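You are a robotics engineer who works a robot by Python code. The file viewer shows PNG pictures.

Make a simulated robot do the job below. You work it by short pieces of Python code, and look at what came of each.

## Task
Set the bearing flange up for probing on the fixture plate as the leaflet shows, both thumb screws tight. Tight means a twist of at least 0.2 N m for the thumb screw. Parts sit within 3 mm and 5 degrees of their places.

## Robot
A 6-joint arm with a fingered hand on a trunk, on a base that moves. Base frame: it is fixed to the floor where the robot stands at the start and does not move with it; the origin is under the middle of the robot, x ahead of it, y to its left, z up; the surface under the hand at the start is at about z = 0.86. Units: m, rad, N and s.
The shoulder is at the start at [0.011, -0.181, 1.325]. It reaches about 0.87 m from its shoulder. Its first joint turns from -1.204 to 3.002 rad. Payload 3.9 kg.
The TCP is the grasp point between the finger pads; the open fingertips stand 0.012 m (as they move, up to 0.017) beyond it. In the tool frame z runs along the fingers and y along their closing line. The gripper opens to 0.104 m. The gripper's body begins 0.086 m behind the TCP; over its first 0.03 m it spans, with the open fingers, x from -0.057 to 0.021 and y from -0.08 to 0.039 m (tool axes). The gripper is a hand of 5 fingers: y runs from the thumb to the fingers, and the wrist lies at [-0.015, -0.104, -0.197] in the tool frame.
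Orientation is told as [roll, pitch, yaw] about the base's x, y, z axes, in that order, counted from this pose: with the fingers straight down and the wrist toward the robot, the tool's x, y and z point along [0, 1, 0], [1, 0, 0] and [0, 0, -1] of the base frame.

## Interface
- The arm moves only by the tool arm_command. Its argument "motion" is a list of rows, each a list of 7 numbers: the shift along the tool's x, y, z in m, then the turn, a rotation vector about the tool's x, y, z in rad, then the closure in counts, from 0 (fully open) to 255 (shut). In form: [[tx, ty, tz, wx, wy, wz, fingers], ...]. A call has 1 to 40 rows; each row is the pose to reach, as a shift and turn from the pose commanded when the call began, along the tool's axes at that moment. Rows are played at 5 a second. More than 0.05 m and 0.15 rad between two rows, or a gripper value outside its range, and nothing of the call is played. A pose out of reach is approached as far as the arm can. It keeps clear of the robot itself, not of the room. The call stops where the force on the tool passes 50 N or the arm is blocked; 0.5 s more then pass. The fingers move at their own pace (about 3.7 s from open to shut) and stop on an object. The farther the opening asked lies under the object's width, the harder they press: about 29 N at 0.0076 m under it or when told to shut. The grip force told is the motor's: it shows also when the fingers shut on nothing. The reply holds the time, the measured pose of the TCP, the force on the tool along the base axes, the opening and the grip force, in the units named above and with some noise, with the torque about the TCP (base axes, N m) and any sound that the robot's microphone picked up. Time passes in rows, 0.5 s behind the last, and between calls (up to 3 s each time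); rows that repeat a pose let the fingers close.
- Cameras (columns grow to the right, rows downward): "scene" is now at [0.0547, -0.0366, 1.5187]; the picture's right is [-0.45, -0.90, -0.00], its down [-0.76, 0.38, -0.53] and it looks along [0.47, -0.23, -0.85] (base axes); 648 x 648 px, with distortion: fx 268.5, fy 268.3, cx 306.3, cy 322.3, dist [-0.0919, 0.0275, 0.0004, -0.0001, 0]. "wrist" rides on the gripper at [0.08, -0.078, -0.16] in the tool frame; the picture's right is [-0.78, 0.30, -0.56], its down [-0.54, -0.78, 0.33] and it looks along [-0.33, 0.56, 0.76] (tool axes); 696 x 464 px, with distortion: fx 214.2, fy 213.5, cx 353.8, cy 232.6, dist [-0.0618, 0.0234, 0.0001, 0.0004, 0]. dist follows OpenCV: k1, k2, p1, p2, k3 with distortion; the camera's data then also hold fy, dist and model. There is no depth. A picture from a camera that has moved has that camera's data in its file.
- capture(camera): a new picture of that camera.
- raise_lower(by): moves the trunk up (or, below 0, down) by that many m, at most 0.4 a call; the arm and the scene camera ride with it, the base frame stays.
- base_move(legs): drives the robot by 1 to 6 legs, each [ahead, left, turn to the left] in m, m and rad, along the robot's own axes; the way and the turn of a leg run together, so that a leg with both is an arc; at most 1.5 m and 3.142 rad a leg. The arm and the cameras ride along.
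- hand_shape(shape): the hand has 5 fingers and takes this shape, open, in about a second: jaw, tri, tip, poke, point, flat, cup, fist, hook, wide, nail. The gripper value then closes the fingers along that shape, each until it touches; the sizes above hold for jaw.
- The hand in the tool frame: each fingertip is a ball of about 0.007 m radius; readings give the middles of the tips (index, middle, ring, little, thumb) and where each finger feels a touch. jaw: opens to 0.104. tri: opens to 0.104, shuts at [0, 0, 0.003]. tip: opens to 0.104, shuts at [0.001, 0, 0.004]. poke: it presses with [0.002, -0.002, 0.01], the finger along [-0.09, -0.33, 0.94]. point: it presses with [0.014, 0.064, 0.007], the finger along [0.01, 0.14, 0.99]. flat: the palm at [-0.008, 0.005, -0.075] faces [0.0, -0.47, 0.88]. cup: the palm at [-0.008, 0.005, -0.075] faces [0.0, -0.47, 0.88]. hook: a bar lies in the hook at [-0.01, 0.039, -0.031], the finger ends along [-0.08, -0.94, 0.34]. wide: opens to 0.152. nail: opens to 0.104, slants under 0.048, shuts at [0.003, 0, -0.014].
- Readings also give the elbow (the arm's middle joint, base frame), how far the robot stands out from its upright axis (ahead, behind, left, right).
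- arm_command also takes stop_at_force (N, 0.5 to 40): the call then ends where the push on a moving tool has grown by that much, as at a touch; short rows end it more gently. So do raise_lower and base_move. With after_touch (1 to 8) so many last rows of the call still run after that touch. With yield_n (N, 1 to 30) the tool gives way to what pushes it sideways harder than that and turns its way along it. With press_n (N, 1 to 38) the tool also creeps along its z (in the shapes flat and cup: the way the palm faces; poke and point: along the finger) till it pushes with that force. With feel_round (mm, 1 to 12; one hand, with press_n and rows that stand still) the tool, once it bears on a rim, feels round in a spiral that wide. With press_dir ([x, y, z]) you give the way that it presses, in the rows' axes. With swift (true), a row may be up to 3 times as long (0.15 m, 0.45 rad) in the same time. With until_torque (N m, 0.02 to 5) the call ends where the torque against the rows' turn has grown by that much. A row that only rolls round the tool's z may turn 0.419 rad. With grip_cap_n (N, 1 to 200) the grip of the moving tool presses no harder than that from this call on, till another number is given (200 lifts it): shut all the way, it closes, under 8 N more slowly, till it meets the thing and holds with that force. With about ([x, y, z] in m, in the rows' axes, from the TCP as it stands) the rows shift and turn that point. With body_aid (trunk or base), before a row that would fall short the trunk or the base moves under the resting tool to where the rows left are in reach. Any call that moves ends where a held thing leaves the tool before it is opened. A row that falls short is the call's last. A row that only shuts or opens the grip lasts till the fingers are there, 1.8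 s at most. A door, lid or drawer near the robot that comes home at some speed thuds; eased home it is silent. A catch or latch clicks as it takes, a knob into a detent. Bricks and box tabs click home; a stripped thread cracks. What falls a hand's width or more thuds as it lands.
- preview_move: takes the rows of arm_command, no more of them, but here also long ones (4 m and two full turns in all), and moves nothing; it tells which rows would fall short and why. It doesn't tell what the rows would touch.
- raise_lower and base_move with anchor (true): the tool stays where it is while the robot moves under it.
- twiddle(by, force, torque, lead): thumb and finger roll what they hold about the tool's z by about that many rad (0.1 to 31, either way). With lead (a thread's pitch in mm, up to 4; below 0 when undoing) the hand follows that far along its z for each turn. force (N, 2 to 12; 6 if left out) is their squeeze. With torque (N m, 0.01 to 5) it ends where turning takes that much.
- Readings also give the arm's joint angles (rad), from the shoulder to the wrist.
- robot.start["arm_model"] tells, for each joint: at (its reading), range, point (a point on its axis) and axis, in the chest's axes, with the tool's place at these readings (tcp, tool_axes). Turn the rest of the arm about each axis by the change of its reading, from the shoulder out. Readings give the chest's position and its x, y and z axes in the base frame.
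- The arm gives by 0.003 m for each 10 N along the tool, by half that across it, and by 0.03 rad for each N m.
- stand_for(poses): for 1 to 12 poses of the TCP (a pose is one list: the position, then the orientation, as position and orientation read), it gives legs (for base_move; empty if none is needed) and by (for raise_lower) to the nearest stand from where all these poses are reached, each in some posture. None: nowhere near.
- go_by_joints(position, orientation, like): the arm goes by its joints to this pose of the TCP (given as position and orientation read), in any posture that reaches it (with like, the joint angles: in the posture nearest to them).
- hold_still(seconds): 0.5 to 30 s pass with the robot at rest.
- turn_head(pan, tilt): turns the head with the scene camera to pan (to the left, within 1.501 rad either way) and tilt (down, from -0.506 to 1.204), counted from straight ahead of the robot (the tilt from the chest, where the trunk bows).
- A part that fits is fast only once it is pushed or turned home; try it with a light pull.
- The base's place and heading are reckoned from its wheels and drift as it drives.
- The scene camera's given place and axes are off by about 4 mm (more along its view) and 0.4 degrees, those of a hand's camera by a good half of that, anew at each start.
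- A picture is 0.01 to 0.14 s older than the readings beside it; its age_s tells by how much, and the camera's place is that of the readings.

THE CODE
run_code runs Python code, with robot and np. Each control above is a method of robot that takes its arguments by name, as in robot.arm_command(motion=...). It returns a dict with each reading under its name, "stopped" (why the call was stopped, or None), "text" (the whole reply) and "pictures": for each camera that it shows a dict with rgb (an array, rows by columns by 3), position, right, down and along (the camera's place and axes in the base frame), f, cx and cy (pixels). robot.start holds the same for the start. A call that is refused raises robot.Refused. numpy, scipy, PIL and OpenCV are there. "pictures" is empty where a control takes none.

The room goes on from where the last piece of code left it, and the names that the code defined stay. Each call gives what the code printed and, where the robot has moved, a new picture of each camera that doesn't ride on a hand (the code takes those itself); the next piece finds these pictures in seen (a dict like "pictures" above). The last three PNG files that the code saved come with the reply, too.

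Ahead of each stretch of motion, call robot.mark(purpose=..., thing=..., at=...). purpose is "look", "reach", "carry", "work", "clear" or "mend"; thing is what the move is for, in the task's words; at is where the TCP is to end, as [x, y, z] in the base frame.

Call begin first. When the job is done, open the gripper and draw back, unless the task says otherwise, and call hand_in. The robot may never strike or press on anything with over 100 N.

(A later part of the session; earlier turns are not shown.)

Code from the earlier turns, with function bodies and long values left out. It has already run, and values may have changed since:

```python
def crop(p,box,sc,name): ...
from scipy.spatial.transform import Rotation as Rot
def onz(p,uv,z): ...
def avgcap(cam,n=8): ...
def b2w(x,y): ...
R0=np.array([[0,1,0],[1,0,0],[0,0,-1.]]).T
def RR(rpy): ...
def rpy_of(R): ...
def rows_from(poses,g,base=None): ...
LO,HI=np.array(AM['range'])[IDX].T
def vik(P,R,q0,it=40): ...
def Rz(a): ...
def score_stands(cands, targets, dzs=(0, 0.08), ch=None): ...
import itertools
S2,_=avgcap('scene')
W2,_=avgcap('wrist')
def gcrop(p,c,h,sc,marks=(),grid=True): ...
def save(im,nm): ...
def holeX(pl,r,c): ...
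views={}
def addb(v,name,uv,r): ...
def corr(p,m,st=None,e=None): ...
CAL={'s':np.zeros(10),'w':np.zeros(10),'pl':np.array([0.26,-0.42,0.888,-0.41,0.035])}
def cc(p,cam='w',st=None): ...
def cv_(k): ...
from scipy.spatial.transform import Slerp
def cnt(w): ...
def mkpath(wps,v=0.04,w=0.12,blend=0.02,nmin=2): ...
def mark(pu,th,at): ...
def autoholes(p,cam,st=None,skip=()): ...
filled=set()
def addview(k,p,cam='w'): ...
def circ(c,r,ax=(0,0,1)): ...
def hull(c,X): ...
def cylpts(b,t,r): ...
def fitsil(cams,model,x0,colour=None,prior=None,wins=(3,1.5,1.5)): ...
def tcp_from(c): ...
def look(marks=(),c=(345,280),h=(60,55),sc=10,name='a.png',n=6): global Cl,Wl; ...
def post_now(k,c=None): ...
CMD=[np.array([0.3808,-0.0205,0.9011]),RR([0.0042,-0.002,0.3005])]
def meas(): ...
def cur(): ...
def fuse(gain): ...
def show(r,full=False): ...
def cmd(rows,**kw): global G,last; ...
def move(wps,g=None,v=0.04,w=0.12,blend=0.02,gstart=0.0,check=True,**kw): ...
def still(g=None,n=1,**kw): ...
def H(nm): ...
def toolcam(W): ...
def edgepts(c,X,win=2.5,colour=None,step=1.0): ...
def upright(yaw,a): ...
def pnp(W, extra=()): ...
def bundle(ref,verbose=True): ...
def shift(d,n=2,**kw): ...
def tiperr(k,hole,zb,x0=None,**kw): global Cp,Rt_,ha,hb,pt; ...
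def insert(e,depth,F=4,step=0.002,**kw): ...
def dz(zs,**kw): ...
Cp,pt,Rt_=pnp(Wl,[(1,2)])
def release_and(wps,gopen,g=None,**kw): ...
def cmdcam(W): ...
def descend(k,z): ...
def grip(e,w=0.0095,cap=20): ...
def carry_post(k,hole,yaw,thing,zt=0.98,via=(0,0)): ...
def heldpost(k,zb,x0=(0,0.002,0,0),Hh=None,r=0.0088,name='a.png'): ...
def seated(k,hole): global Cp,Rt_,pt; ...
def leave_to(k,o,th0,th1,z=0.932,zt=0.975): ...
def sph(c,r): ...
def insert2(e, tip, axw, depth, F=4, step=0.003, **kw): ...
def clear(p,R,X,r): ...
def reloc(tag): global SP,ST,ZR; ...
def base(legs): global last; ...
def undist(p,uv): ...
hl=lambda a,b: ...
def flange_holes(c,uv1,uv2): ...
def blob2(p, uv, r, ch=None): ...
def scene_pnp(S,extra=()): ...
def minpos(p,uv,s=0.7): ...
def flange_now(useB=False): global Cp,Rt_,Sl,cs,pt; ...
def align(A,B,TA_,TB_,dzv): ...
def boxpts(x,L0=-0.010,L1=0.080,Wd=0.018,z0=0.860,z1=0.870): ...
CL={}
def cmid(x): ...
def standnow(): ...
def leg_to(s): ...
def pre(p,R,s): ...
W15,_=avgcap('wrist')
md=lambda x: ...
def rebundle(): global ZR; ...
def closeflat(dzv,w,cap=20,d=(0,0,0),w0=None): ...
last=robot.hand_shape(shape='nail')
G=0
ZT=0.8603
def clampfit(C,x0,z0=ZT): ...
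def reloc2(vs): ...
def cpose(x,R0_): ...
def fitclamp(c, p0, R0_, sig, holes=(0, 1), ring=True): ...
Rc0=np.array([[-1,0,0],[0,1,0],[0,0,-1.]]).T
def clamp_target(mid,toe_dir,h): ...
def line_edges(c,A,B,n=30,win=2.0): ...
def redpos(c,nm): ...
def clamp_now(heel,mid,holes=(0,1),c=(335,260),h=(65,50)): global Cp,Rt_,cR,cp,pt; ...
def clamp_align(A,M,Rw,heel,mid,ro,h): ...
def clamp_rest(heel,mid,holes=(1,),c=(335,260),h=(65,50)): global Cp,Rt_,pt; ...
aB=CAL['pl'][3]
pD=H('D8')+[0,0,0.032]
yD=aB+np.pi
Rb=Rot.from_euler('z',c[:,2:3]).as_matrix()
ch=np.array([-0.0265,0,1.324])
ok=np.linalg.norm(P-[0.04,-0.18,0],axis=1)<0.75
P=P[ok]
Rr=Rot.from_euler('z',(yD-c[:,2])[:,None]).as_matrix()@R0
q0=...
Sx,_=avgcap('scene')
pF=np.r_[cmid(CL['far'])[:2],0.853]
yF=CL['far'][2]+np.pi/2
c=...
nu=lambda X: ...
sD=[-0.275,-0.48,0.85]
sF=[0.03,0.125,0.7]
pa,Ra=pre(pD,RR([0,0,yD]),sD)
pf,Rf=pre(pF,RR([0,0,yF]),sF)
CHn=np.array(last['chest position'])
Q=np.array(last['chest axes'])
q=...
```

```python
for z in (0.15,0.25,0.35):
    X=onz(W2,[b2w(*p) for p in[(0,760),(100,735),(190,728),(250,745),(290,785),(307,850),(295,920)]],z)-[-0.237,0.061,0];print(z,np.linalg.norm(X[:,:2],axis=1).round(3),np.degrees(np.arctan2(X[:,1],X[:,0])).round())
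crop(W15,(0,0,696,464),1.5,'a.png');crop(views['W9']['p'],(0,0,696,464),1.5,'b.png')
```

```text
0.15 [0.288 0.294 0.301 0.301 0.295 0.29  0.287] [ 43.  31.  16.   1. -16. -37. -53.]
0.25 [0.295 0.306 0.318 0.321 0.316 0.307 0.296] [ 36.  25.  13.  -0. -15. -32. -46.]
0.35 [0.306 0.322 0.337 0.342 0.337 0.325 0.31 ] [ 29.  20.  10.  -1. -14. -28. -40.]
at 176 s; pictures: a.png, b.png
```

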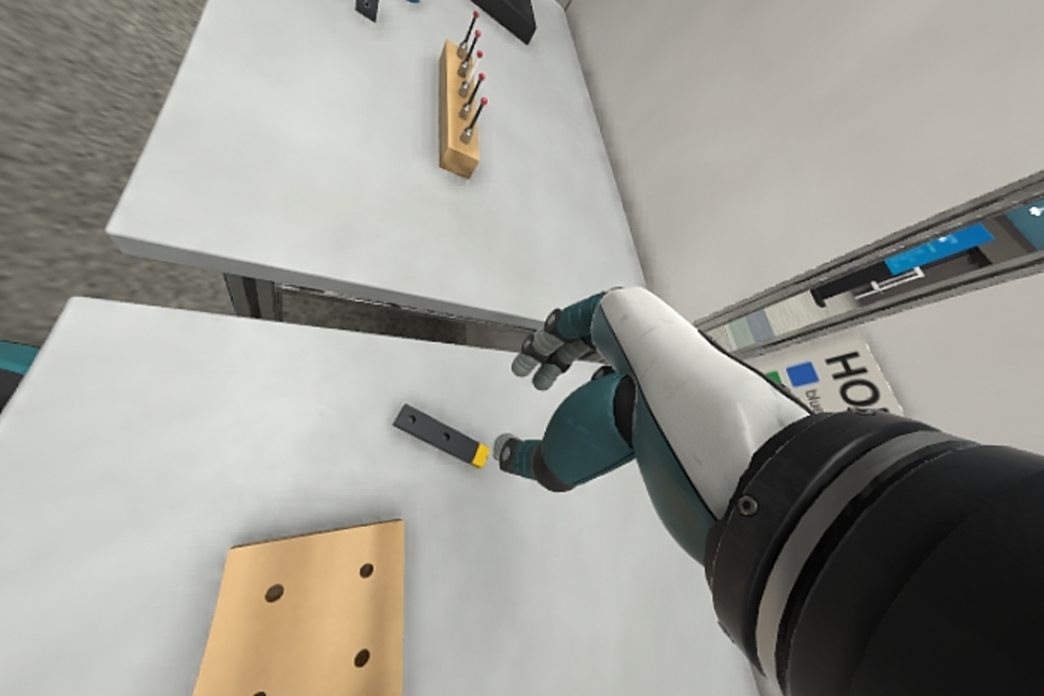

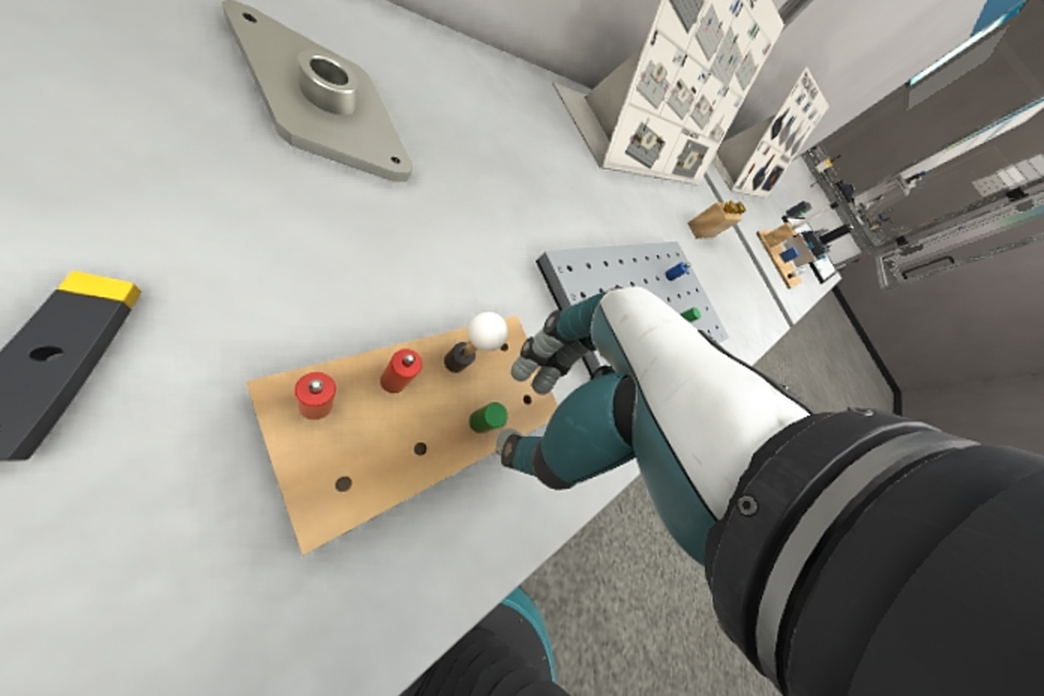

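```python
p_,R_=cur()
move([(np.r_[p_[:2],0.955],R_),(np.r_[pf[:2],0.985],Rf)],g=cnt(0.031),gstart=0.5)
mark('reach','clamp',pF)
base([leg_to(sF)]);print(standnow())
look(c=(320,285),h=(110,90),sc=6,marks=[boxpts(CL['far'],-0.011,0.08,0.02,0.86,0.869)])
```

```text
t 177.4 p [0.2064, -0.4181, 0.9847] o [0.002, -0.001, -0.282] F [0.1, -0.4, -0.2] M [0.02, 0.01, 0.01] w 0.0308 gf 0.1 stop None
    meas-cmd mm [ 0.4  0.4 -0.4] mrad [ 0.5 -1.5  0.3]
t 180.2 p [0.7653, -0.0397, 0.9851] o [-0.003, 0.0, 0.713] F [0.6, 0.1, -0.2] M [-0.03, 0.0, -0.01] w 0.0308 gf 0.2 stop None
[0.0346, 0.1296, 0.698] [0.0173, 0.1061, 1.3247] [0.7657, 0.6432, -0.0041]
[0.0379 0.1228 0.6987]
tcp [ 0.7647 -0.0425  0.9845] [-0.0024  0.001   0.7122]
at 180 s; pictures: scene, a.png
```

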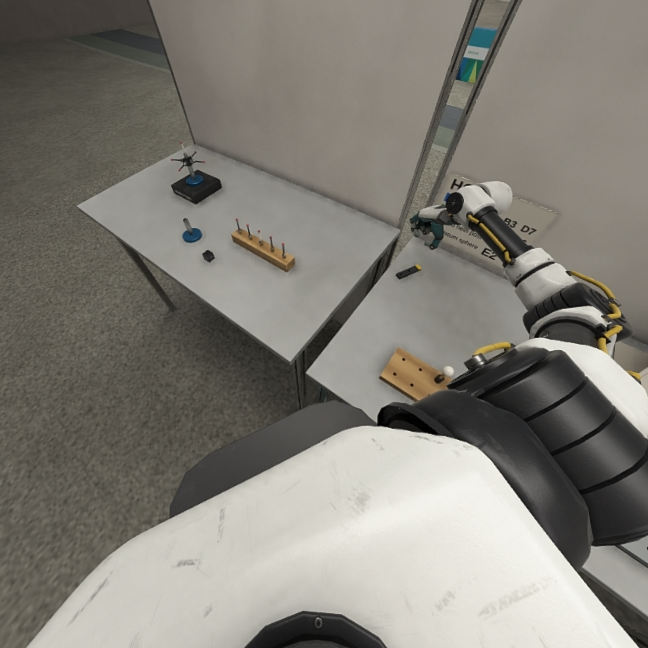

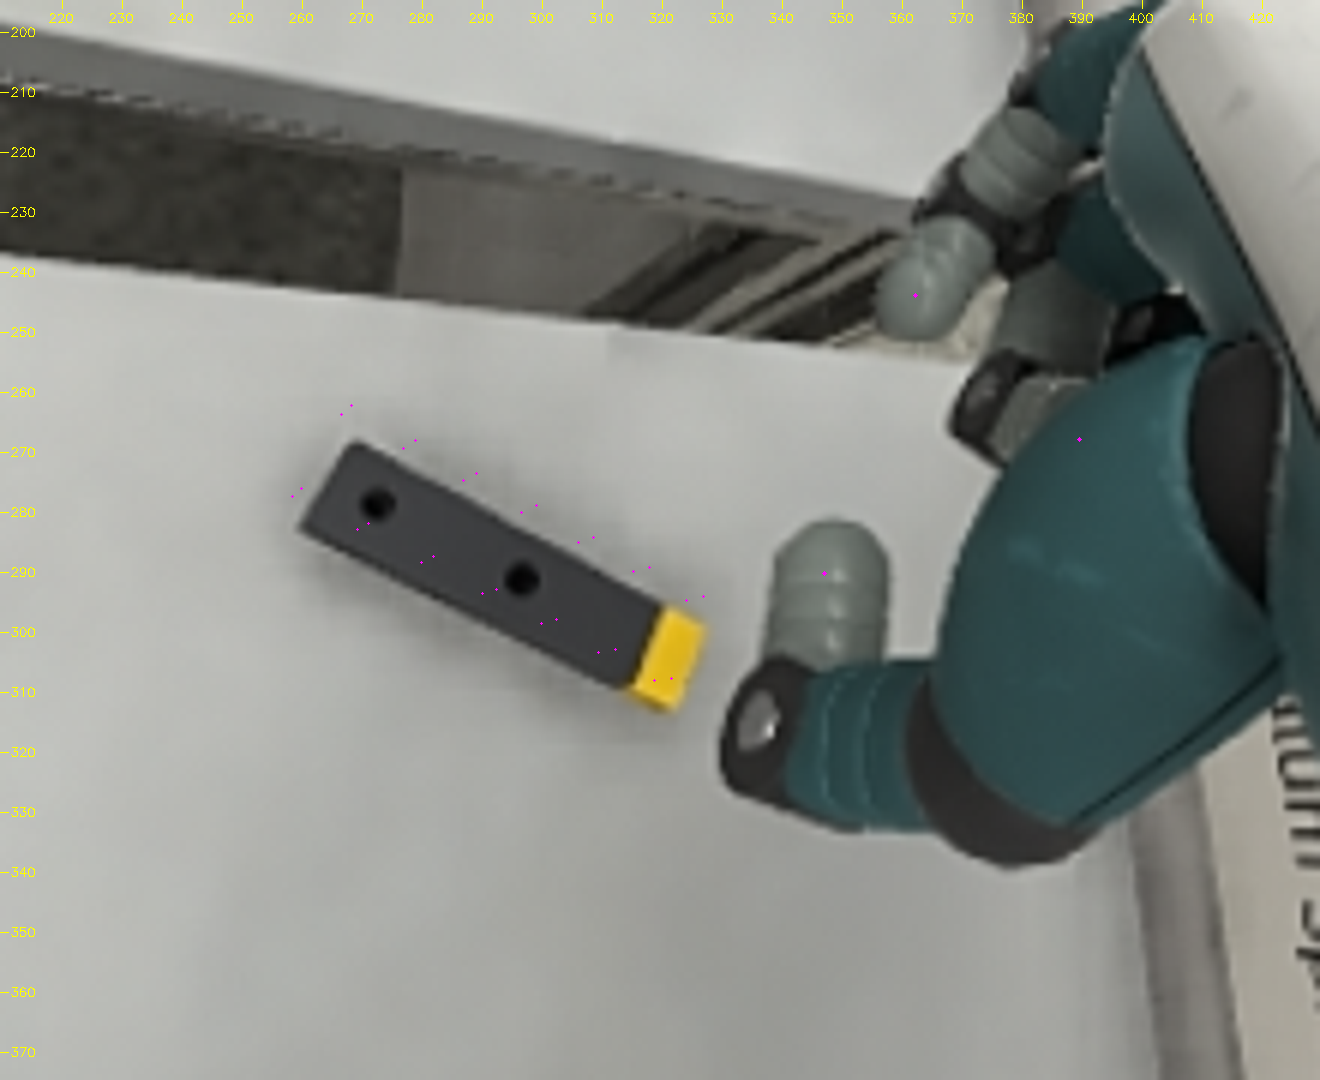

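```python
def clampfit(C,x0,z0=ZT):
    md=lambda x:boxpts(x,-0.011,0.08,0.02,z0,z0+0.009)
    x,E,e_=fitsil([C],md,x0[:3],wins=(3,2,1.5));print('clamp',x,len(E[0]),e_);return x
C=cmdcam(Wl);a=onz(C,(272.7,278.6),0.8693);b=onz(C,(296.6,291.1),0.8693);x=clampfit(C,[a[0],a[1],np.arctan2(*(b-a)[1::-1])])
NO=np.array([0.0026,-0.0007,-0.012]);Rn=RR([0,0,x[2]+np.pi/2]);p1=cmid(x)-Rn@NO
move([(np.r_[p1[:2],0.876],Rn)],v=0.03)
look();x=clampfit(cmdcam(Wl),x);Rn=RR([0,0,x[2]+np.pi/2]);p1=cmid(x)-Rn@NO;print(p1-CMD[0])
assert np.abs(p1-CMD[0])[:2].max()<0.004
move([(np.r_[p1[:2],0.868],Rn),(np.r_[p1[:2],0.857],Rn)],v=0.012,blend=0.003)
cmd([[0,0,0,0,0,0,G]]*10,press_n=3)
look(c=(350,270),h=(60,50));x=clampfit(cmdcam(Wl),x);print(CMD[1].T@(cmid(x)-CMD[0]))
```

```text
clamp [ 0.7348 -0.0176 -0.8585] 163 0.14504211275703938
t 182.5 p [0.7588, -0.0458, 0.8772] o [-0.001, -0.002, 0.711] F [0.8, -0.6, -0.1] M [-0.02, 0.01, 0.0] w 0.0308 gf 0.0 stop None
    meas-cmd mm [-1.9 -0.2  0.8] mrad [ 1.1 -1.8 -2.4]
tcp [ 0.7573 -0.0458  0.8763] [ 0.0003 -0.002   0.7089]
clamp [ 0.735  -0.0174 -0.8603] 176 0.11549332018152098
[ 0.0006  0.0002 -0.0182]
t 183.6 p [0.7605, -0.0454, 0.8589] o [-0.001, -0.002, 0.711] F [0.8, 0.1, -0.2] M [-0.02, -0.01, 0.02] w 0.0308 gf 0.1 stop None
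    meas-cmd mm [0.3 0.4 1.2] mrad [ 0.6 -1.7  0.2]
t 185.8 p [0.7604, -0.0459, 0.8532] o [-0.001, -0.003, 0.711] F [-0.4, 0.3, 3.4] M [0.01, -0.03, 0.01] w 0.0317 gf 0.1 stop None
    mean force: [0.14, 0.14, 1.49]
    touch: [[0.0061, 0.0179, -0.0072], -, -, -, [0.0011, -0.024, -0.0067]]
    meas-cmd mm [ 0.7 -0.8 -4.9] mrad [ 0.5 -2.8  0.1]
tcp [ 0.7612 -0.0464  0.8516] [-0.0022 -0.0026  0.7103]
clamp [ 0.7349 -0.0182 -0.8629] 170 0.11498617003387862
[ 0.003  -0.0014 -0.0176]
at 186 s; pictures: scene, a.png
```

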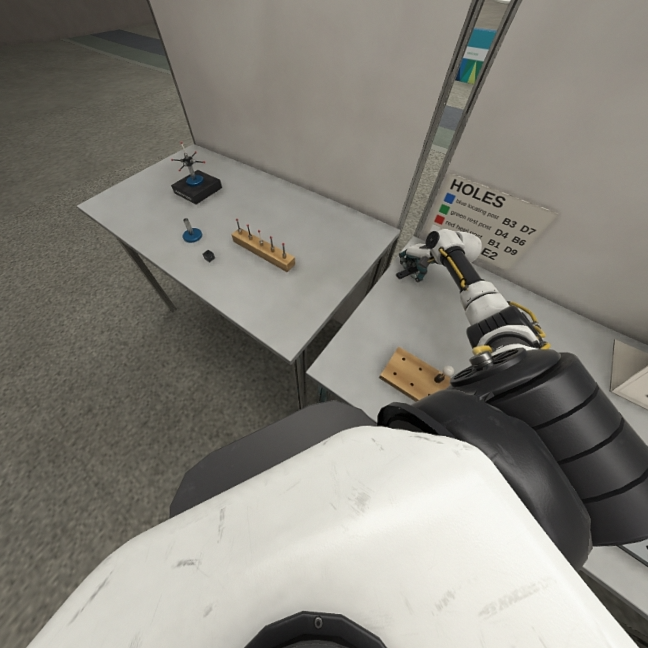

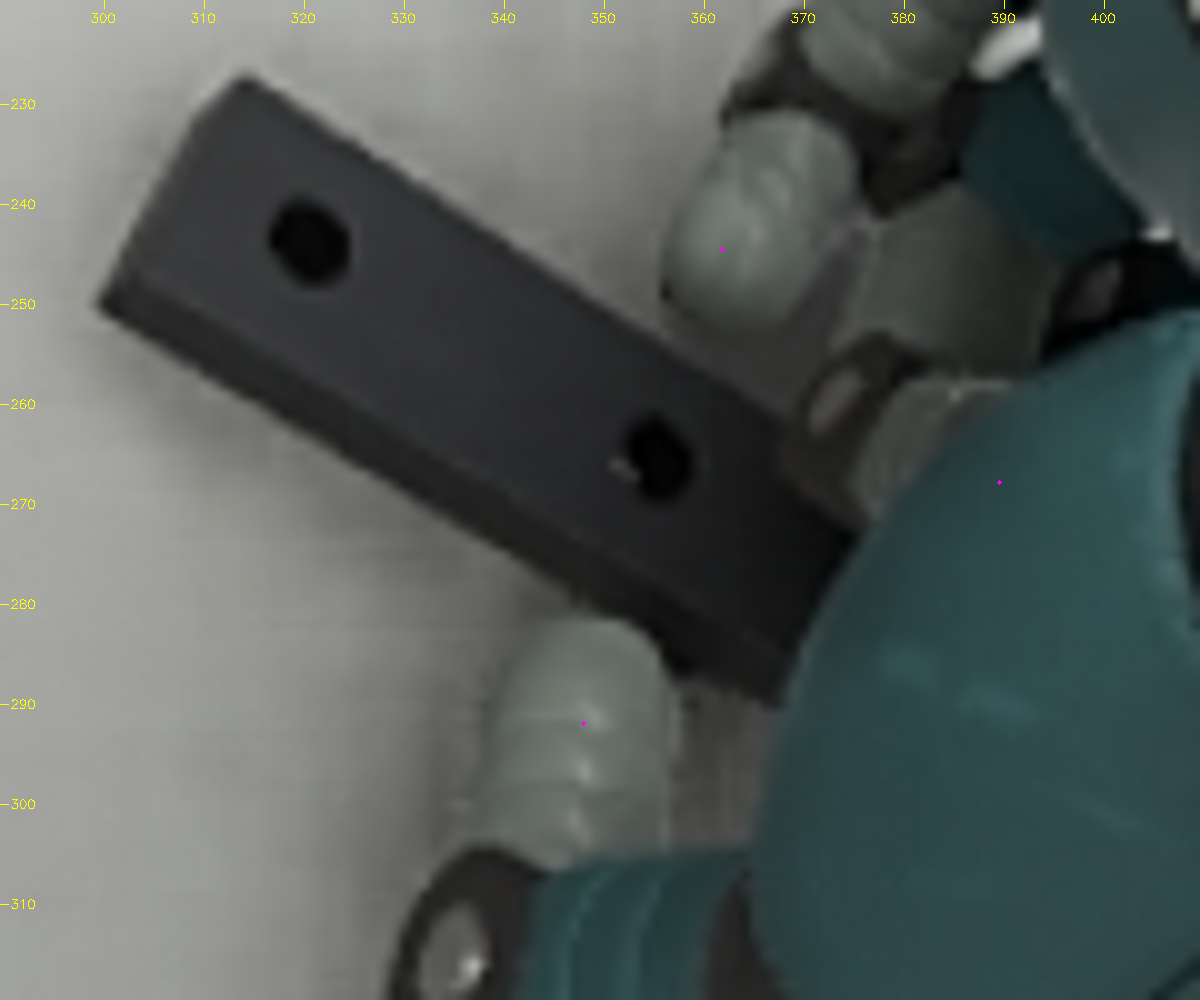

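```python
cmd([[0,0,0,0,0,0,255]]*3,press_n=3,grip_cap_n=5)
look();WC2=Wl;cp0,cR0,P=fitclamp(toolcam(WC2),[0.003,-0.001,-0.0165],Rc0,np.array([.003,.003,.0004,.003,.003,.05]))
mark('carry','clamp',pD)
dz([0.004,0.010,0.018,0.026])
look(c=(350,270),h=(60,50));cp,cR,P=fitclamp(toolcam(Wl),cp0,cR0,np.array([.001,.001,.0004,.1,.04,.05]))
```

```text
t 187.6 p [0.7605, -0.045, 0.8521] o [-0.003, -0.003, 0.711] F [-0.7, 0.9, 4.3] M [0.04, -0.05, 0.0] w 0.0166 gf 5.0 stop None
    mean force: [-0.5, -0.44, 3.88]
    touch: [[0.002, 0.0114, -0.0105], -, -, -, [0.0023, -0.0114, -0.0123]]
    meas-cmd mm [-0.6  1.1 -0.4] mrad [-0.4 -1.8  0.6]
tcp [ 0.7598 -0.0451  0.8518] [-0.0032 -0.0049  0.7115]
clampfit [ 0.0034 -0.0002 -0.0166 -0.0004  0.0003 -0.0233] 131 holes res [[-0.31, 0.33], [-0.22, 0.43]] edge 0.09
t 188.8 p [0.7607, -0.0468, 0.8771] o [-0.003, -0.002, 0.711] F [-0.2, -0.2, -0.4] M [-0.02, 0.0, 0.01] w 0.0155 gf 5.1 stop None
    touch: [[0.0035, 0.0088, -0.0128], -, -, -, [0.0022, -0.0099, -0.0124]]
    meas-cmd mm [ 0.1 -2.  -1.4] mrad [-1.3  1.5 -0.6]
tcp [ 0.7599 -0.0474  0.876 ] [-0.0032 -0.0019  0.7103]
clampfit [ 0.0037  0.0001 -0.0165 -0.0733 -0.0073  0.019 ] 125 holes res [[-0.18, 0.26], [0.51, 0.33]] edge 0.11
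at 189 s; pictures: scene, a.png
```

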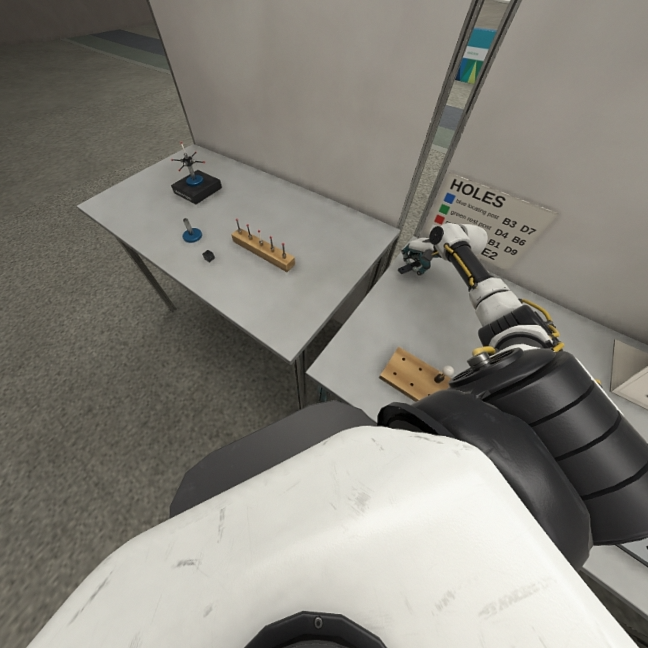

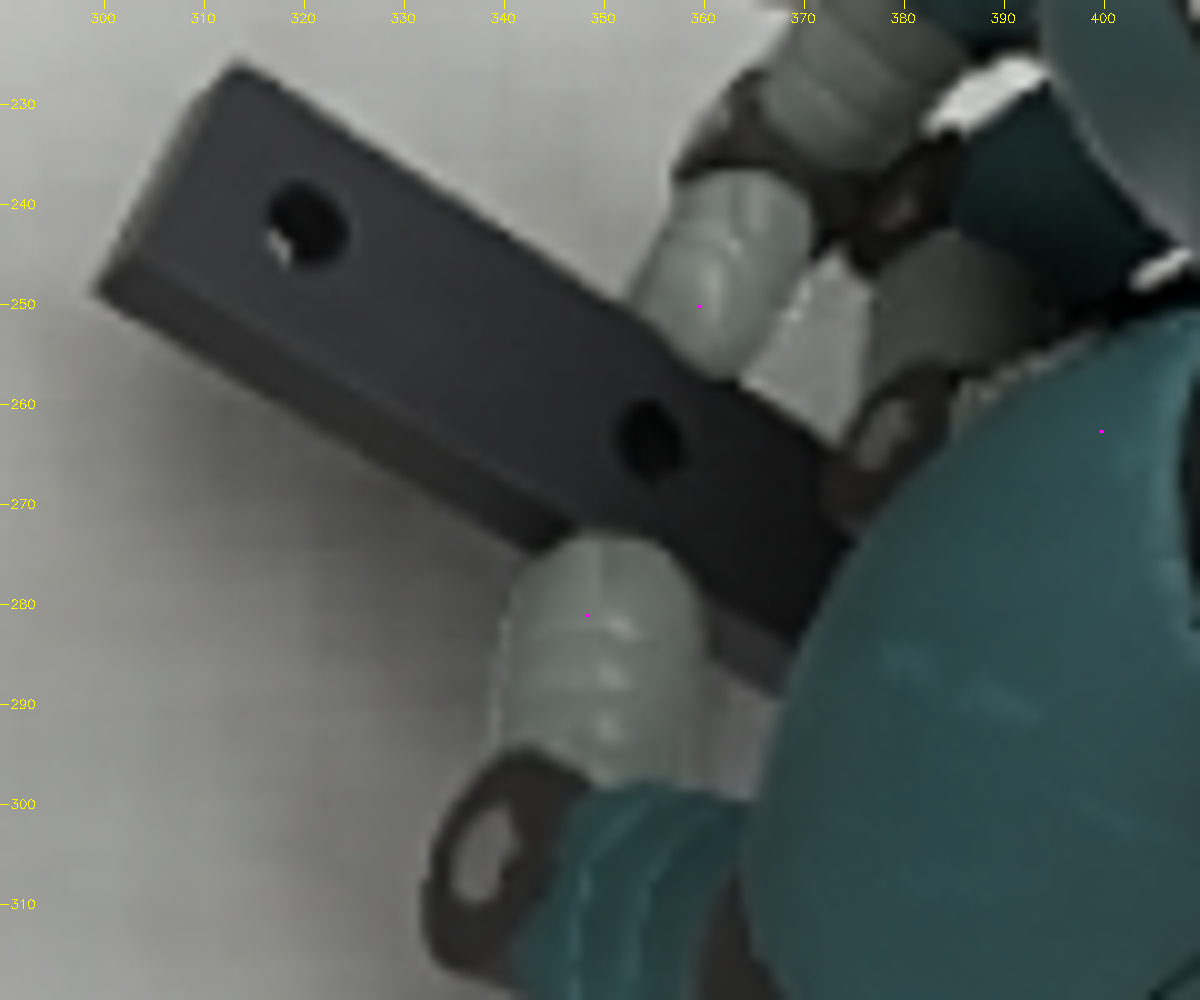

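```python
pT,RT=clamp_target(H('D8'),CAL['pl'][3]+np.pi/2,0.0)
pa,Ra=pre(pT,RT,sD);p_,R_=cur();print(pa,rpy_of(Ra),leg_to(sD))
wps=[(p_+[-0.005,0,0.05],R_),(np.r_[pa[:2],0.985],Ra)]
t=robot.preview_move(motion=rows_from(mkpath(wps)+[(pa-[0,0,0.003],Ra)],G))['text'].split('\n')[0];print(t);assert t.startswith('every')
move(wps,v=0.03,w=0.11);print(last['joint angles'])
base([leg_to(sD)]);print(standnow())
look(c=(348,270),h=(220,190),sc=3,marks=[[holeX(CAL['pl'],r,k) for r in range(5) for k in range(9)]])
```

```text
[0.5566 0.0055 0.912 ] [ 0.006  -0.0738  2.5908] [-0.6447140605200296, -0.21418654028669826, 0.15197112480460162]
every row is in reach
t 193.5 p [0.5581, 0.0073, 0.9842] o [0.003, -0.077, 2.588] F [-0.3, 0.1, 0.9] M [0.01, -0.01, -0.02] w 0.0162 gf 4.8 stop None
    touch: [[0.001, 0.0097, -0.0116], -, -, -, [0.0022, -0.011, -0.0137]]
    meas-cmd mm [ 0.9  1.  -1.2] mrad [ 4.   1.8 -4.2]
[0.155, 1.091, 0.0, 1.618, 1.824, -1.888, -1.662]
t 198.2 p [0.2653, -0.5231, 0.9855] o [0.004, -0.076, 2.73] F [0.1, 0.3, -0.6] M [-0.01, -0.04, -0.01] w 0.0162 gf 5.1 stop None
    touch: [[0.0009, 0.0092, -0.0114], -, -, -, [0.0022, -0.0112, -0.0147]]
[-0.2736, -0.4784, 0.837] [-0.2855, -0.4999, 1.3233] [0.6674, 0.7447, -0.0043]
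[-0.2674 -0.4805  0.8401]
tcp [ 0.264  -0.5235  0.9833] [ 0.0055 -0.0768  2.7257]
at 198 s; pictures: scene, a.png
```

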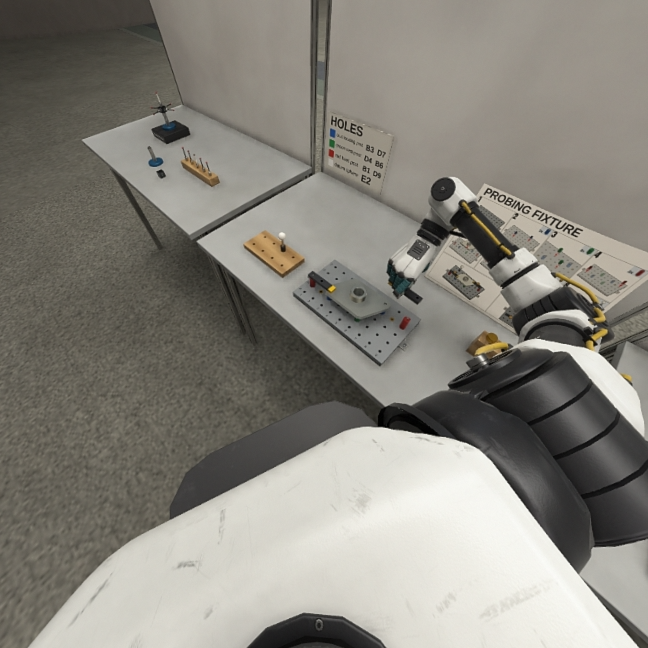

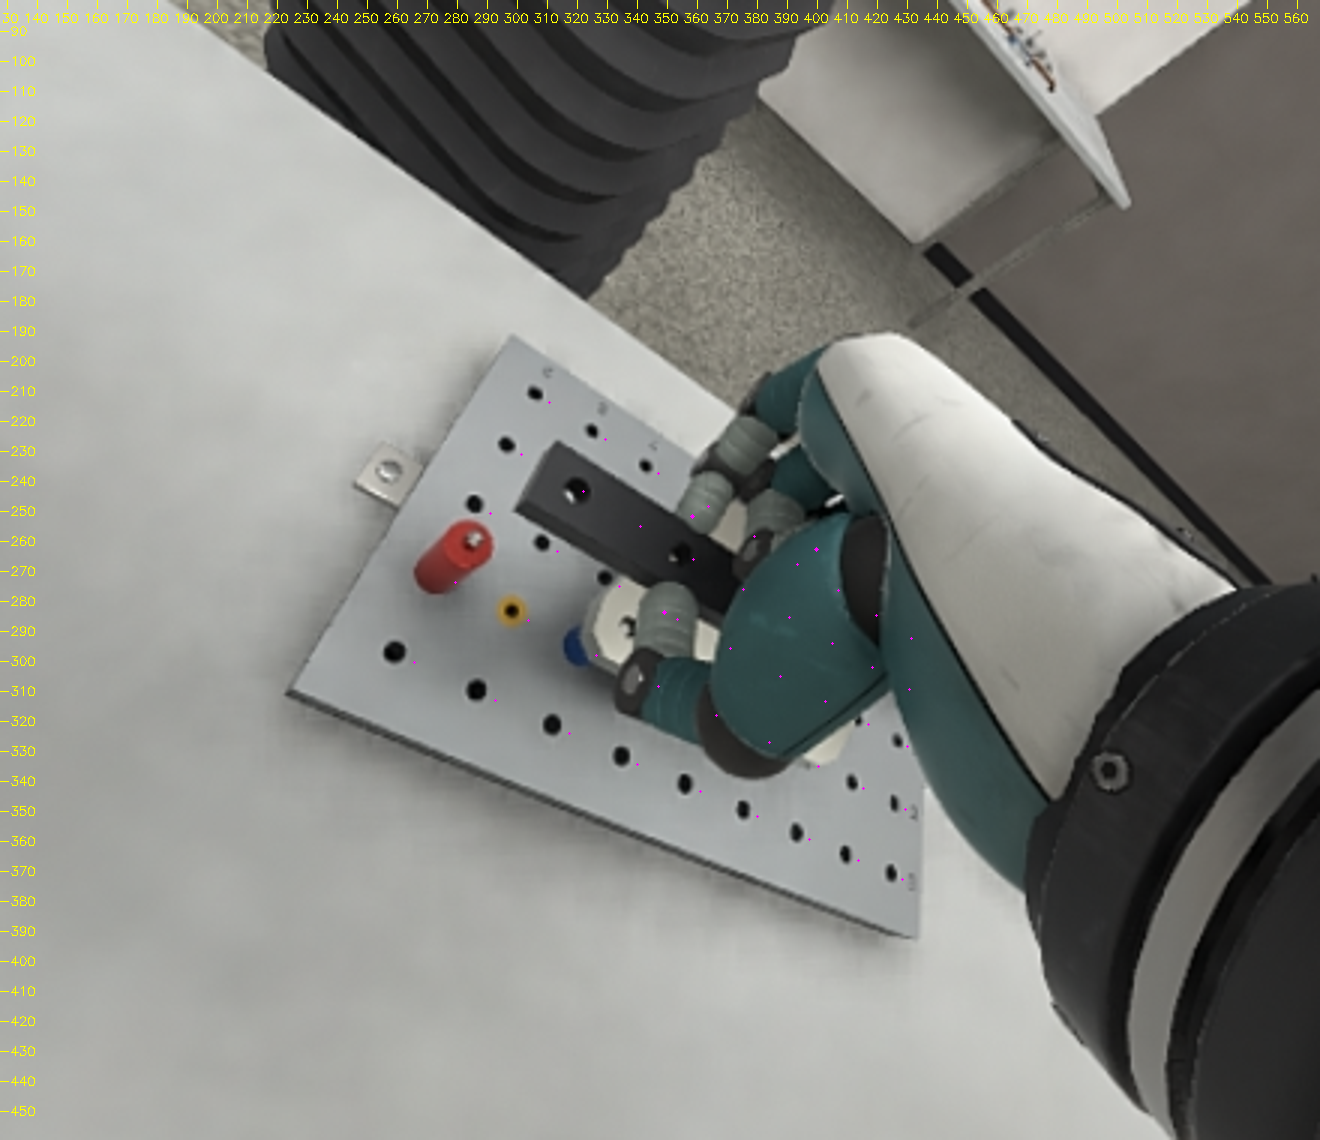

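```python
reloc2([(cmdcam(Wl),{(4,8):(259.3,297),(0,8):(306.2,210.7),(4,0):(424.7,370.7),(3,7):(298.3,283.2)})])
reloc2([(cmdcam(Wl),autoholes(Wl,'w',skip=filled))])
A,M,Rw=clamp_now('D9','D8');ro=redpos(Cp,'D9')
p1,R1=clamp_align(A,M,Rw,'D9','D8',ro*0.7,0.013)
move([(p1+[0,0,0.02],R1),(p1,R1)],v=0.02,blend=0.01)
A,M,Rw=clamp_now('D9','D8');print(last['joint angles'])
```

```text
plate change [-0.0032 -0.0065  0.      0.0014  0.    ]
plate change [-0.0001 -0.0003  0.      0.0003  0.    ]
tcp [ 0.264  -0.5235  0.9833] [ 0.0055 -0.0768  2.7257]
pnp n 17 rms 0.05 e [ 0.0012  0.0005  0.0011 -0.0001  0.0008  0.0024] tcp [ 0.2648 -0.5232  0.9845] [ 0.0059 -0.0775  2.7281] tcp-cmd mm [0.2 0.1 0. ]
clampfit [ 0.0033 -0.0002 -0.0166 -0.0767 -0.0104  0.0261] 151 holes res [[-0.19, 0.38], [0.19, 0.34]] edge 0.1
heel [ 10.5928   1.618  112.3449] mid [ 10.8977   1.496  112.4636] up [-0.0011 -0.0032  1.    ]
red D9 [ 0.2288 -0.3328] 67 0.19603979922686676
dR [-0.0032  0.0011  0.0162] dp [-0.011  -0.0017 -0.0595]
t 199.8 p [0.2521, -0.5264, 0.9256] o [0.013, -0.075, 2.744] F [-0.1, -0.3, -0.6] M [0.03, 0.0, 0.02] w 0.0162 gf 5.8 stop None
    touch: [[0.0008, 0.0094, -0.011], -, -, -, [0.0012, -0.011, -0.0137]]
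    meas-cmd mm [-0.7 -1.4  0.1] mrad [-3.8  0.   0.3]
tcp [ 0.2537 -0.5264  0.9244] [ 0.0105 -0.0744  2.7436]
pnp n 13 rms 0.08 e [-0.0007 -0.0005  0.001  -0.0008  0.0013  0.001 ] tcp [ 0.2527 -0.5271  0.9254] [ 0.0117 -0.0753  2.7444] tcp-cmd mm [-0.7 -1.7  0.4]
clampfit [ 0.0034 -0.0002 -0.0166 -0.0789 -0.0171  0.0214] 124 holes res [[-0.3, 0.27], [0.21, 0.36]] edge 0.12
heel [-1.0583 -2.3442 53.2623] mid [-1.135  -2.3029 53.4046] up [-0.0055 -0.0021  1.    ]
[0.11, 0.97, 0.0, 1.567, 1.676, -1.881, -1.752]
at 200 s; pictures: scene, a.png
```

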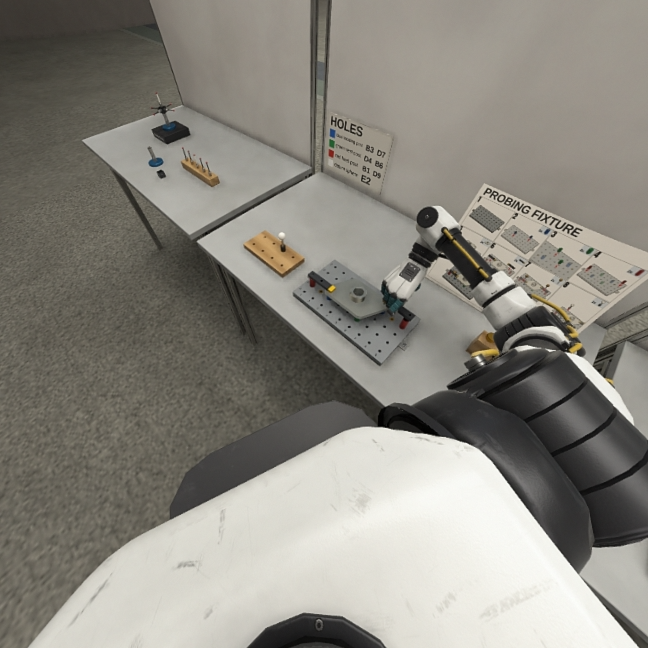

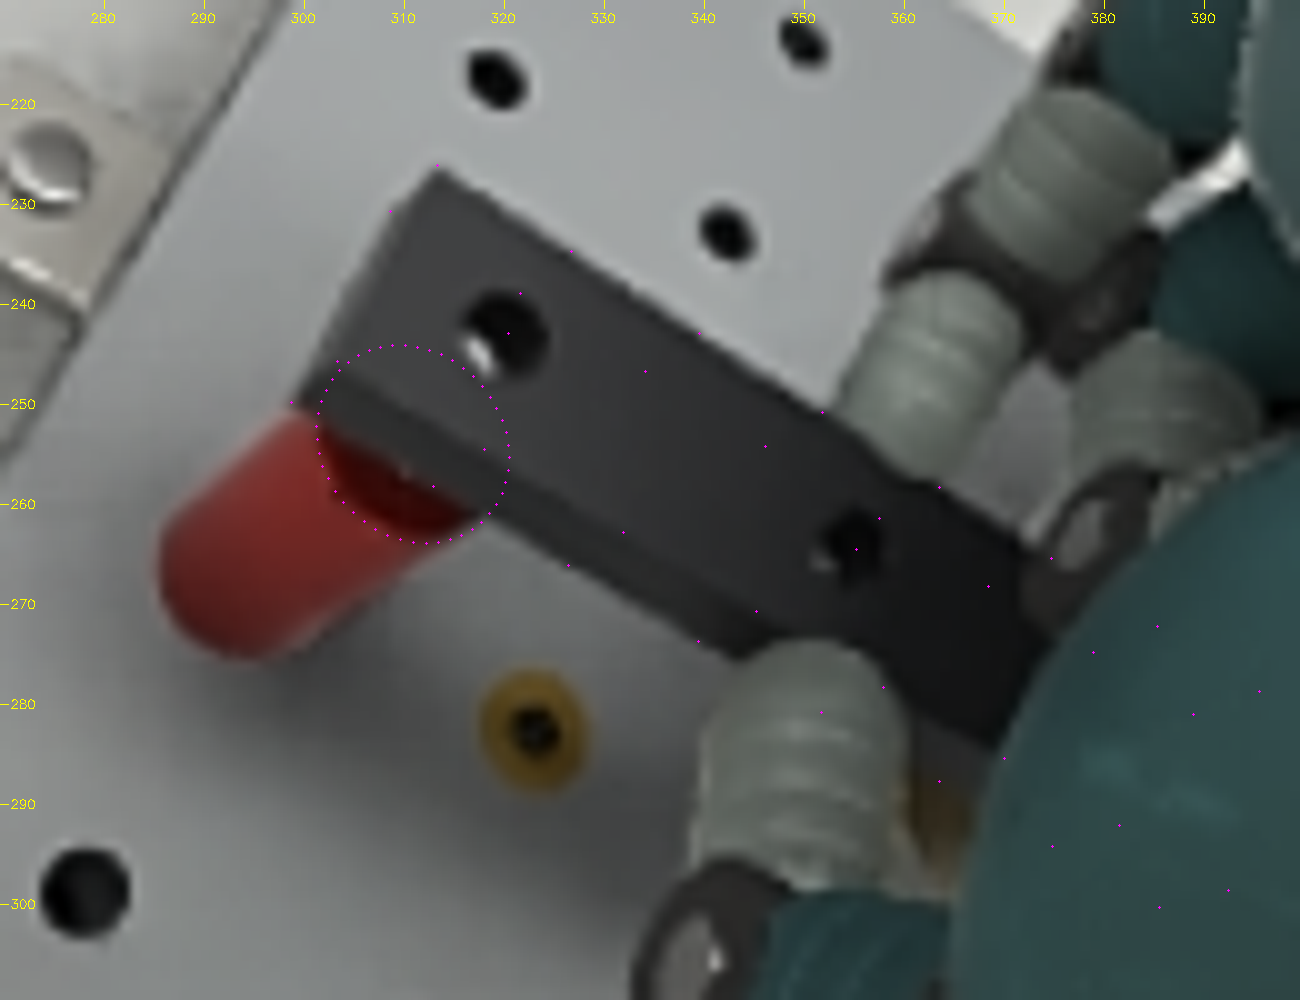

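```python
e=(A+M)/2-(H('D9')+H('D8')+ro*0.7)/2
shift([-e[0],-e[1],-0.003])
A,M,Rw=clamp_now('D9','D8')
```

```text
t 201.1 p [0.2549, -0.523, 0.9213] o [0.013, -0.075, 2.744] F [0.0, -0.3, -0.3] M [-0.01, 0.01, -0.02] w 0.0162 gf 5.2 stop None
    touch: [[0.0004, 0.0095, -0.0109], -, -, -, [0.0019, -0.0115, -0.0146]]
    meas-cmd mm [ 0.2 -0.7 -1. ] mrad [-3.8 -0.4  0. ]
tcp [ 0.2548 -0.5247  0.9206] [ 0.0118 -0.0729  2.7431]
pnp n 14 rms 0.1 e [ 0.0003 -0.      0.0009  0.002   0.0016  0.0013] tcp [ 0.2547 -0.5244  0.9217] [ 0.0106 -0.0751  2.7445] tcp-cmd mm [ 0.  -1.1  0. ]
clampfit [ 0.0034 -0.0001 -0.0166 -0.0877 -0.007   0.0276] 113 holes res [[-0.07, 0.28], [0.22, 0.31]] edge 0.115
heel [ 1.1665  0.1061 49.9131] mid [ 0.8788  0.2354 49.7467] up [-0.0102  0.0093  0.9999]
at 201 s; pictures: scene, a.png
```

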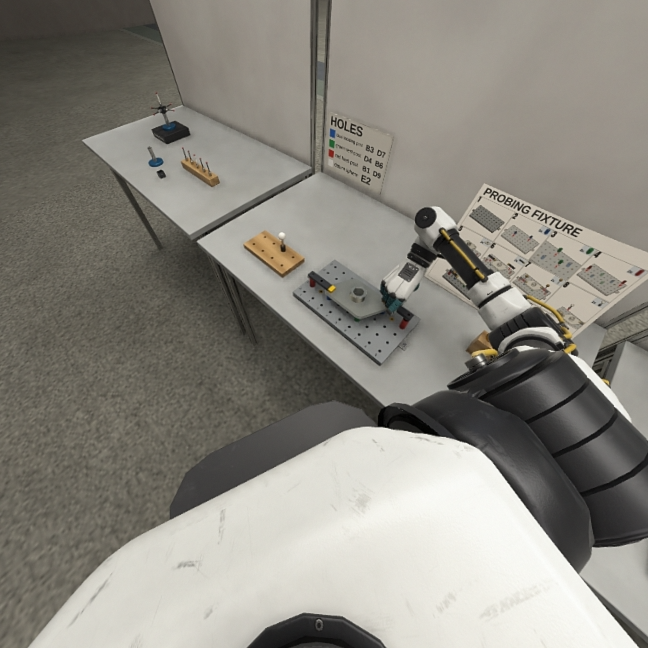

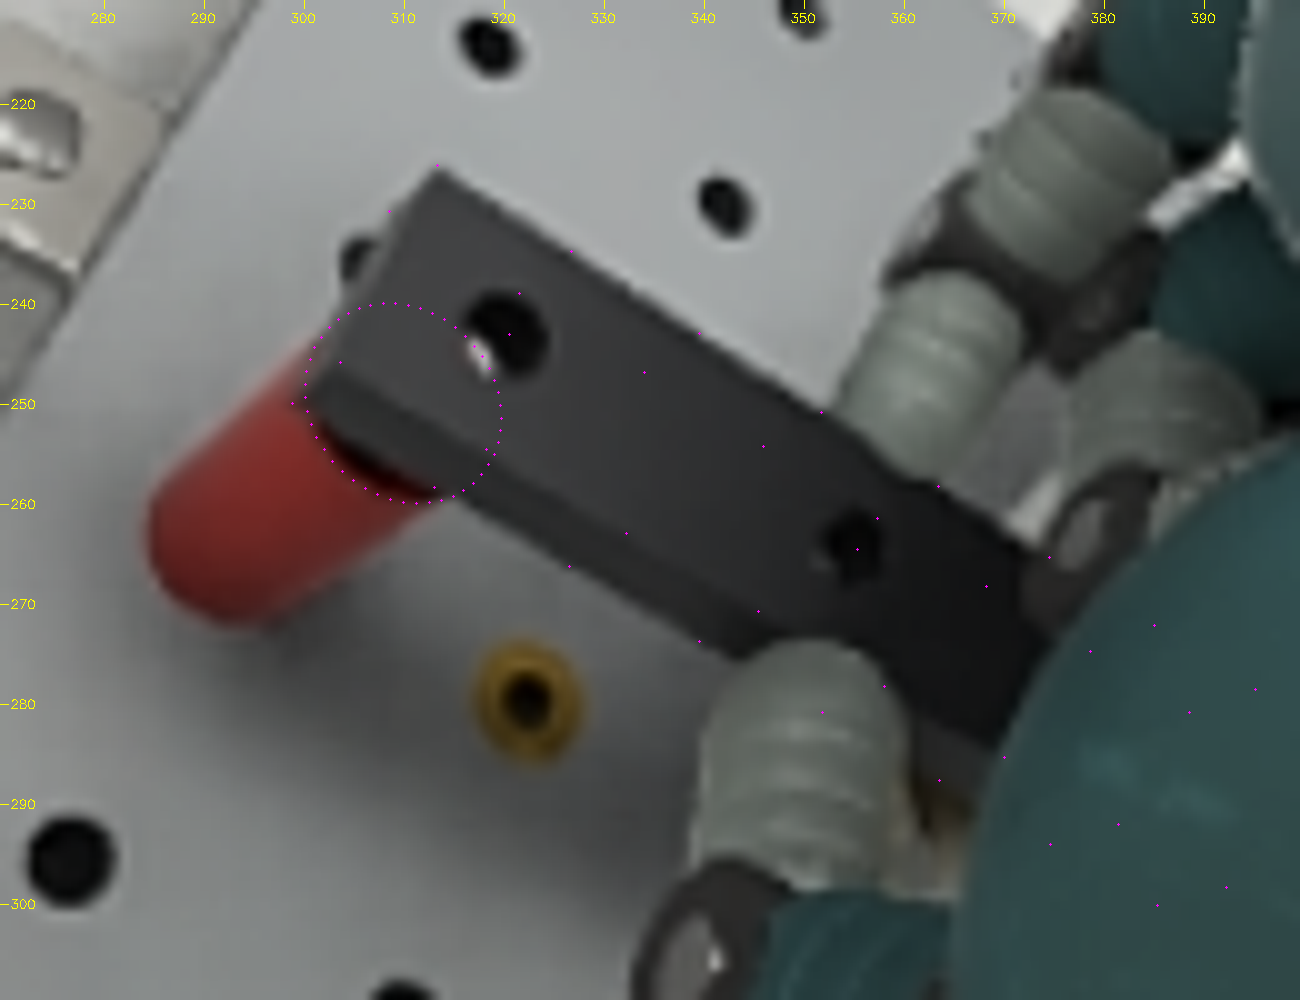

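```python
e=(A+M)/2-(H('D9')+H('D8')+ro*0.7)/2
insert(e*0.6,0.0100,F=2.5,step=0.0018)
A,M,Rw=clamp_now('D9','D8',holes=(1,))
```

```text
t 202.8 p [0.2534, -0.5237, 0.9132] o [0.013, -0.075, 2.744] F [1.0, -0.4, 1.0] M [-0.02, 0.02, 0.02] w 0.0166 gf 5.0 stop None
    touch: [[0.0003, 0.0091, -0.0119], -, -, -, [0.0012, -0.011, -0.012]]
    meas-cmd mm [-0.8 -0.5  0.9] mrad [-1.5  0.1  0.2]
tcp [ 0.2532 -0.5243  0.912 ] [ 0.0096 -0.0746  2.7436]
pnp n 11 rms 0.1 e [ 0.0009 -0.      0.0006 -0.0006  0.0015  0.0012] tcp [ 0.2537 -0.5245  0.9126] [ 0.0108 -0.0758  2.7447] tcp-cmd mm [-0.2 -0.9  0.7]
clampfit [ 0.0033  0.0001 -0.0166 -0.0717 -0.0019  0.027 ] 103 holes res [[0.03, 0.41]] edge 0.105
heel [-0.1414  0.2645 41.0079] mid [-0.4222  0.3895 40.6621] up [0.0072 0.0077 0.9999]
at 203 s; pictures: scene, a.png
```

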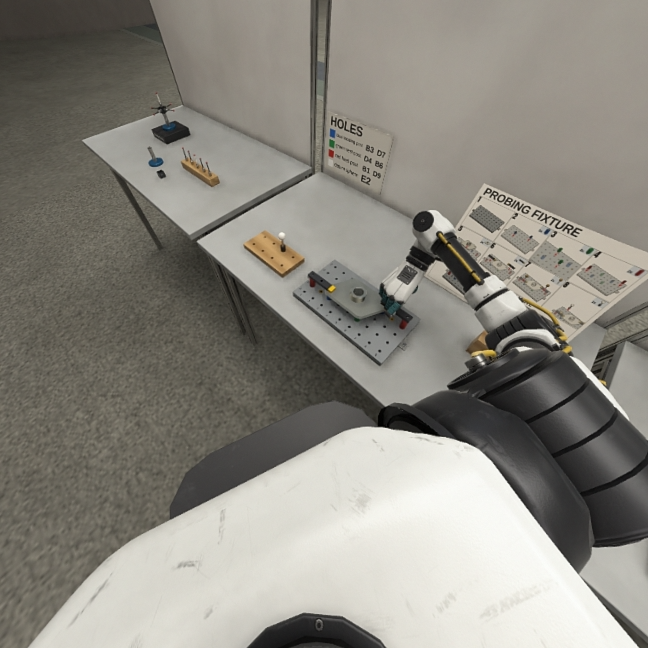

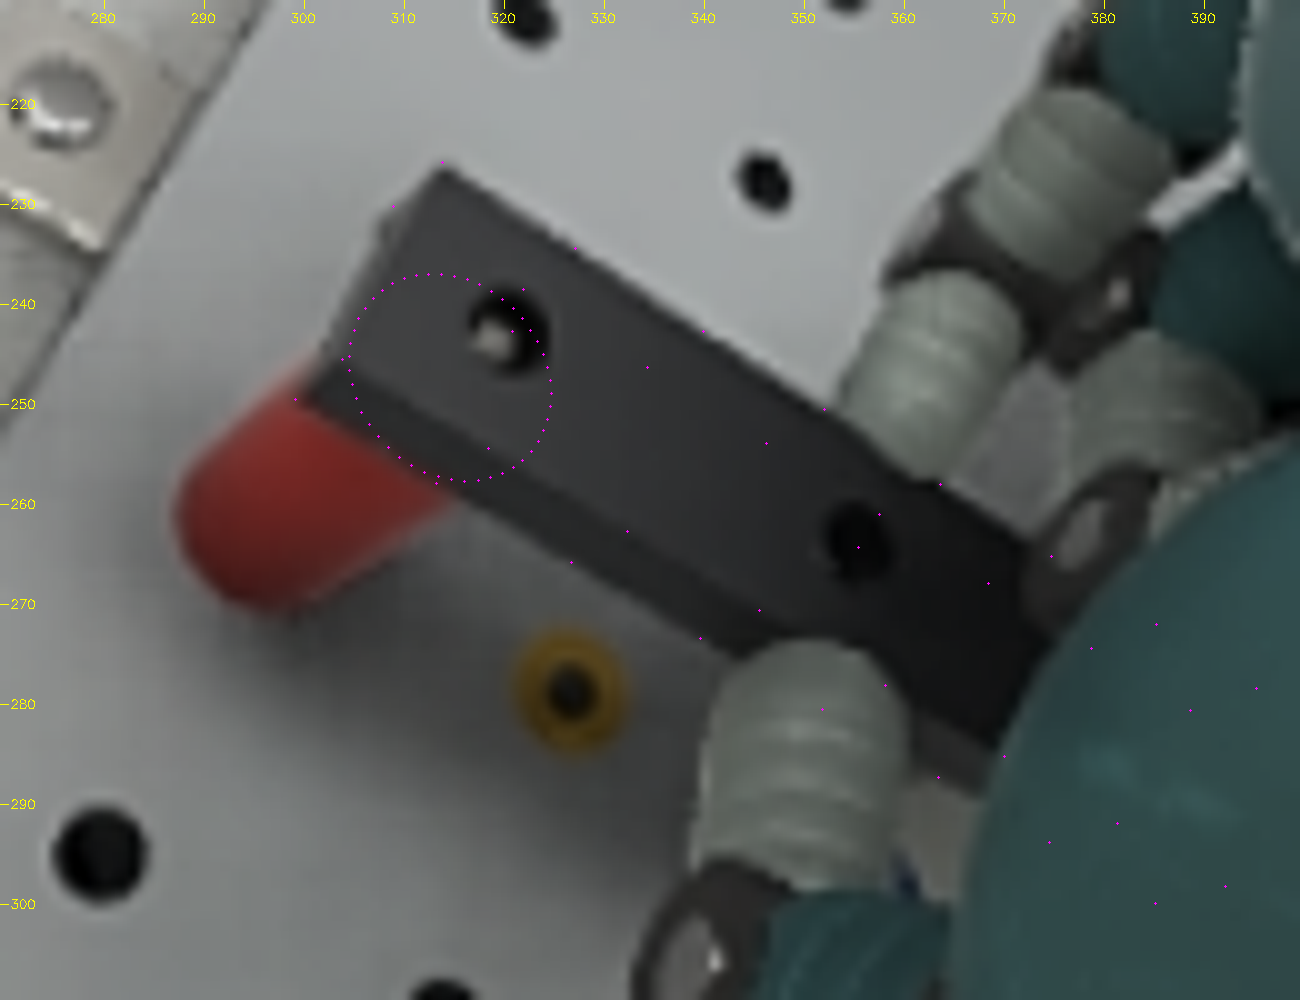

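```python
mark('clear','clamp',CMD[0]+[0,0,0.07])
cmd([[0,0,0,0,0,0,cnt(0.036)]])
clamp_rest('D9','D8')
ims=[gcrop(cv_('S1'),(505,288),(28,20),12),gcrop(cv_('S13'),(540,281),(28,20),12),gcrop(cv_('S3'),(465,235),(28,20),12),gcrop(cv_('W9'),(478,146),(28,20),12)]
save(np.vstack([np.hstack(ims[:2]),np.hstack(ims[2:])]),'b.png')
```

```text
t 204.2 p [0.2537, -0.5229, 0.9118] o [0.013, -0.075, 2.744] F [-0.7, -0.1, 1.0] M [0.01, 0.01, -0.02] w 0.0363 gf 0.0 stop None
    mean force: [-0.04, -0.26, 0.32]
    meas-cmd mm [-0.1 -0.2 -0.3] mrad [-1.3  0.3  0.4]
tcp [ 0.2538 -0.5247  0.9114] [ 0.01   -0.0749  2.7441]
pnp n 11 rms 0.05 e [-0.0006  0.0007  0.0001 -0.0011  0.0002  0.0003] tcp [ 0.2532 -0.5242  0.9114] [ 0.0111 -0.0747  2.7444] tcp-cmd mm [-0.7 -0.5 -0.4]
clampfit [ 0.2531 -0.5275  0.9285 -0.      0.0002  0.0041] 92 holes res [[0.01, 0.12]] edge 0.105
mid [-0.82    0.7466 49.0146] heel [-0.6899  0.6826 49.0217]
at 204 s; pictures: scene, a.png, b.png
```

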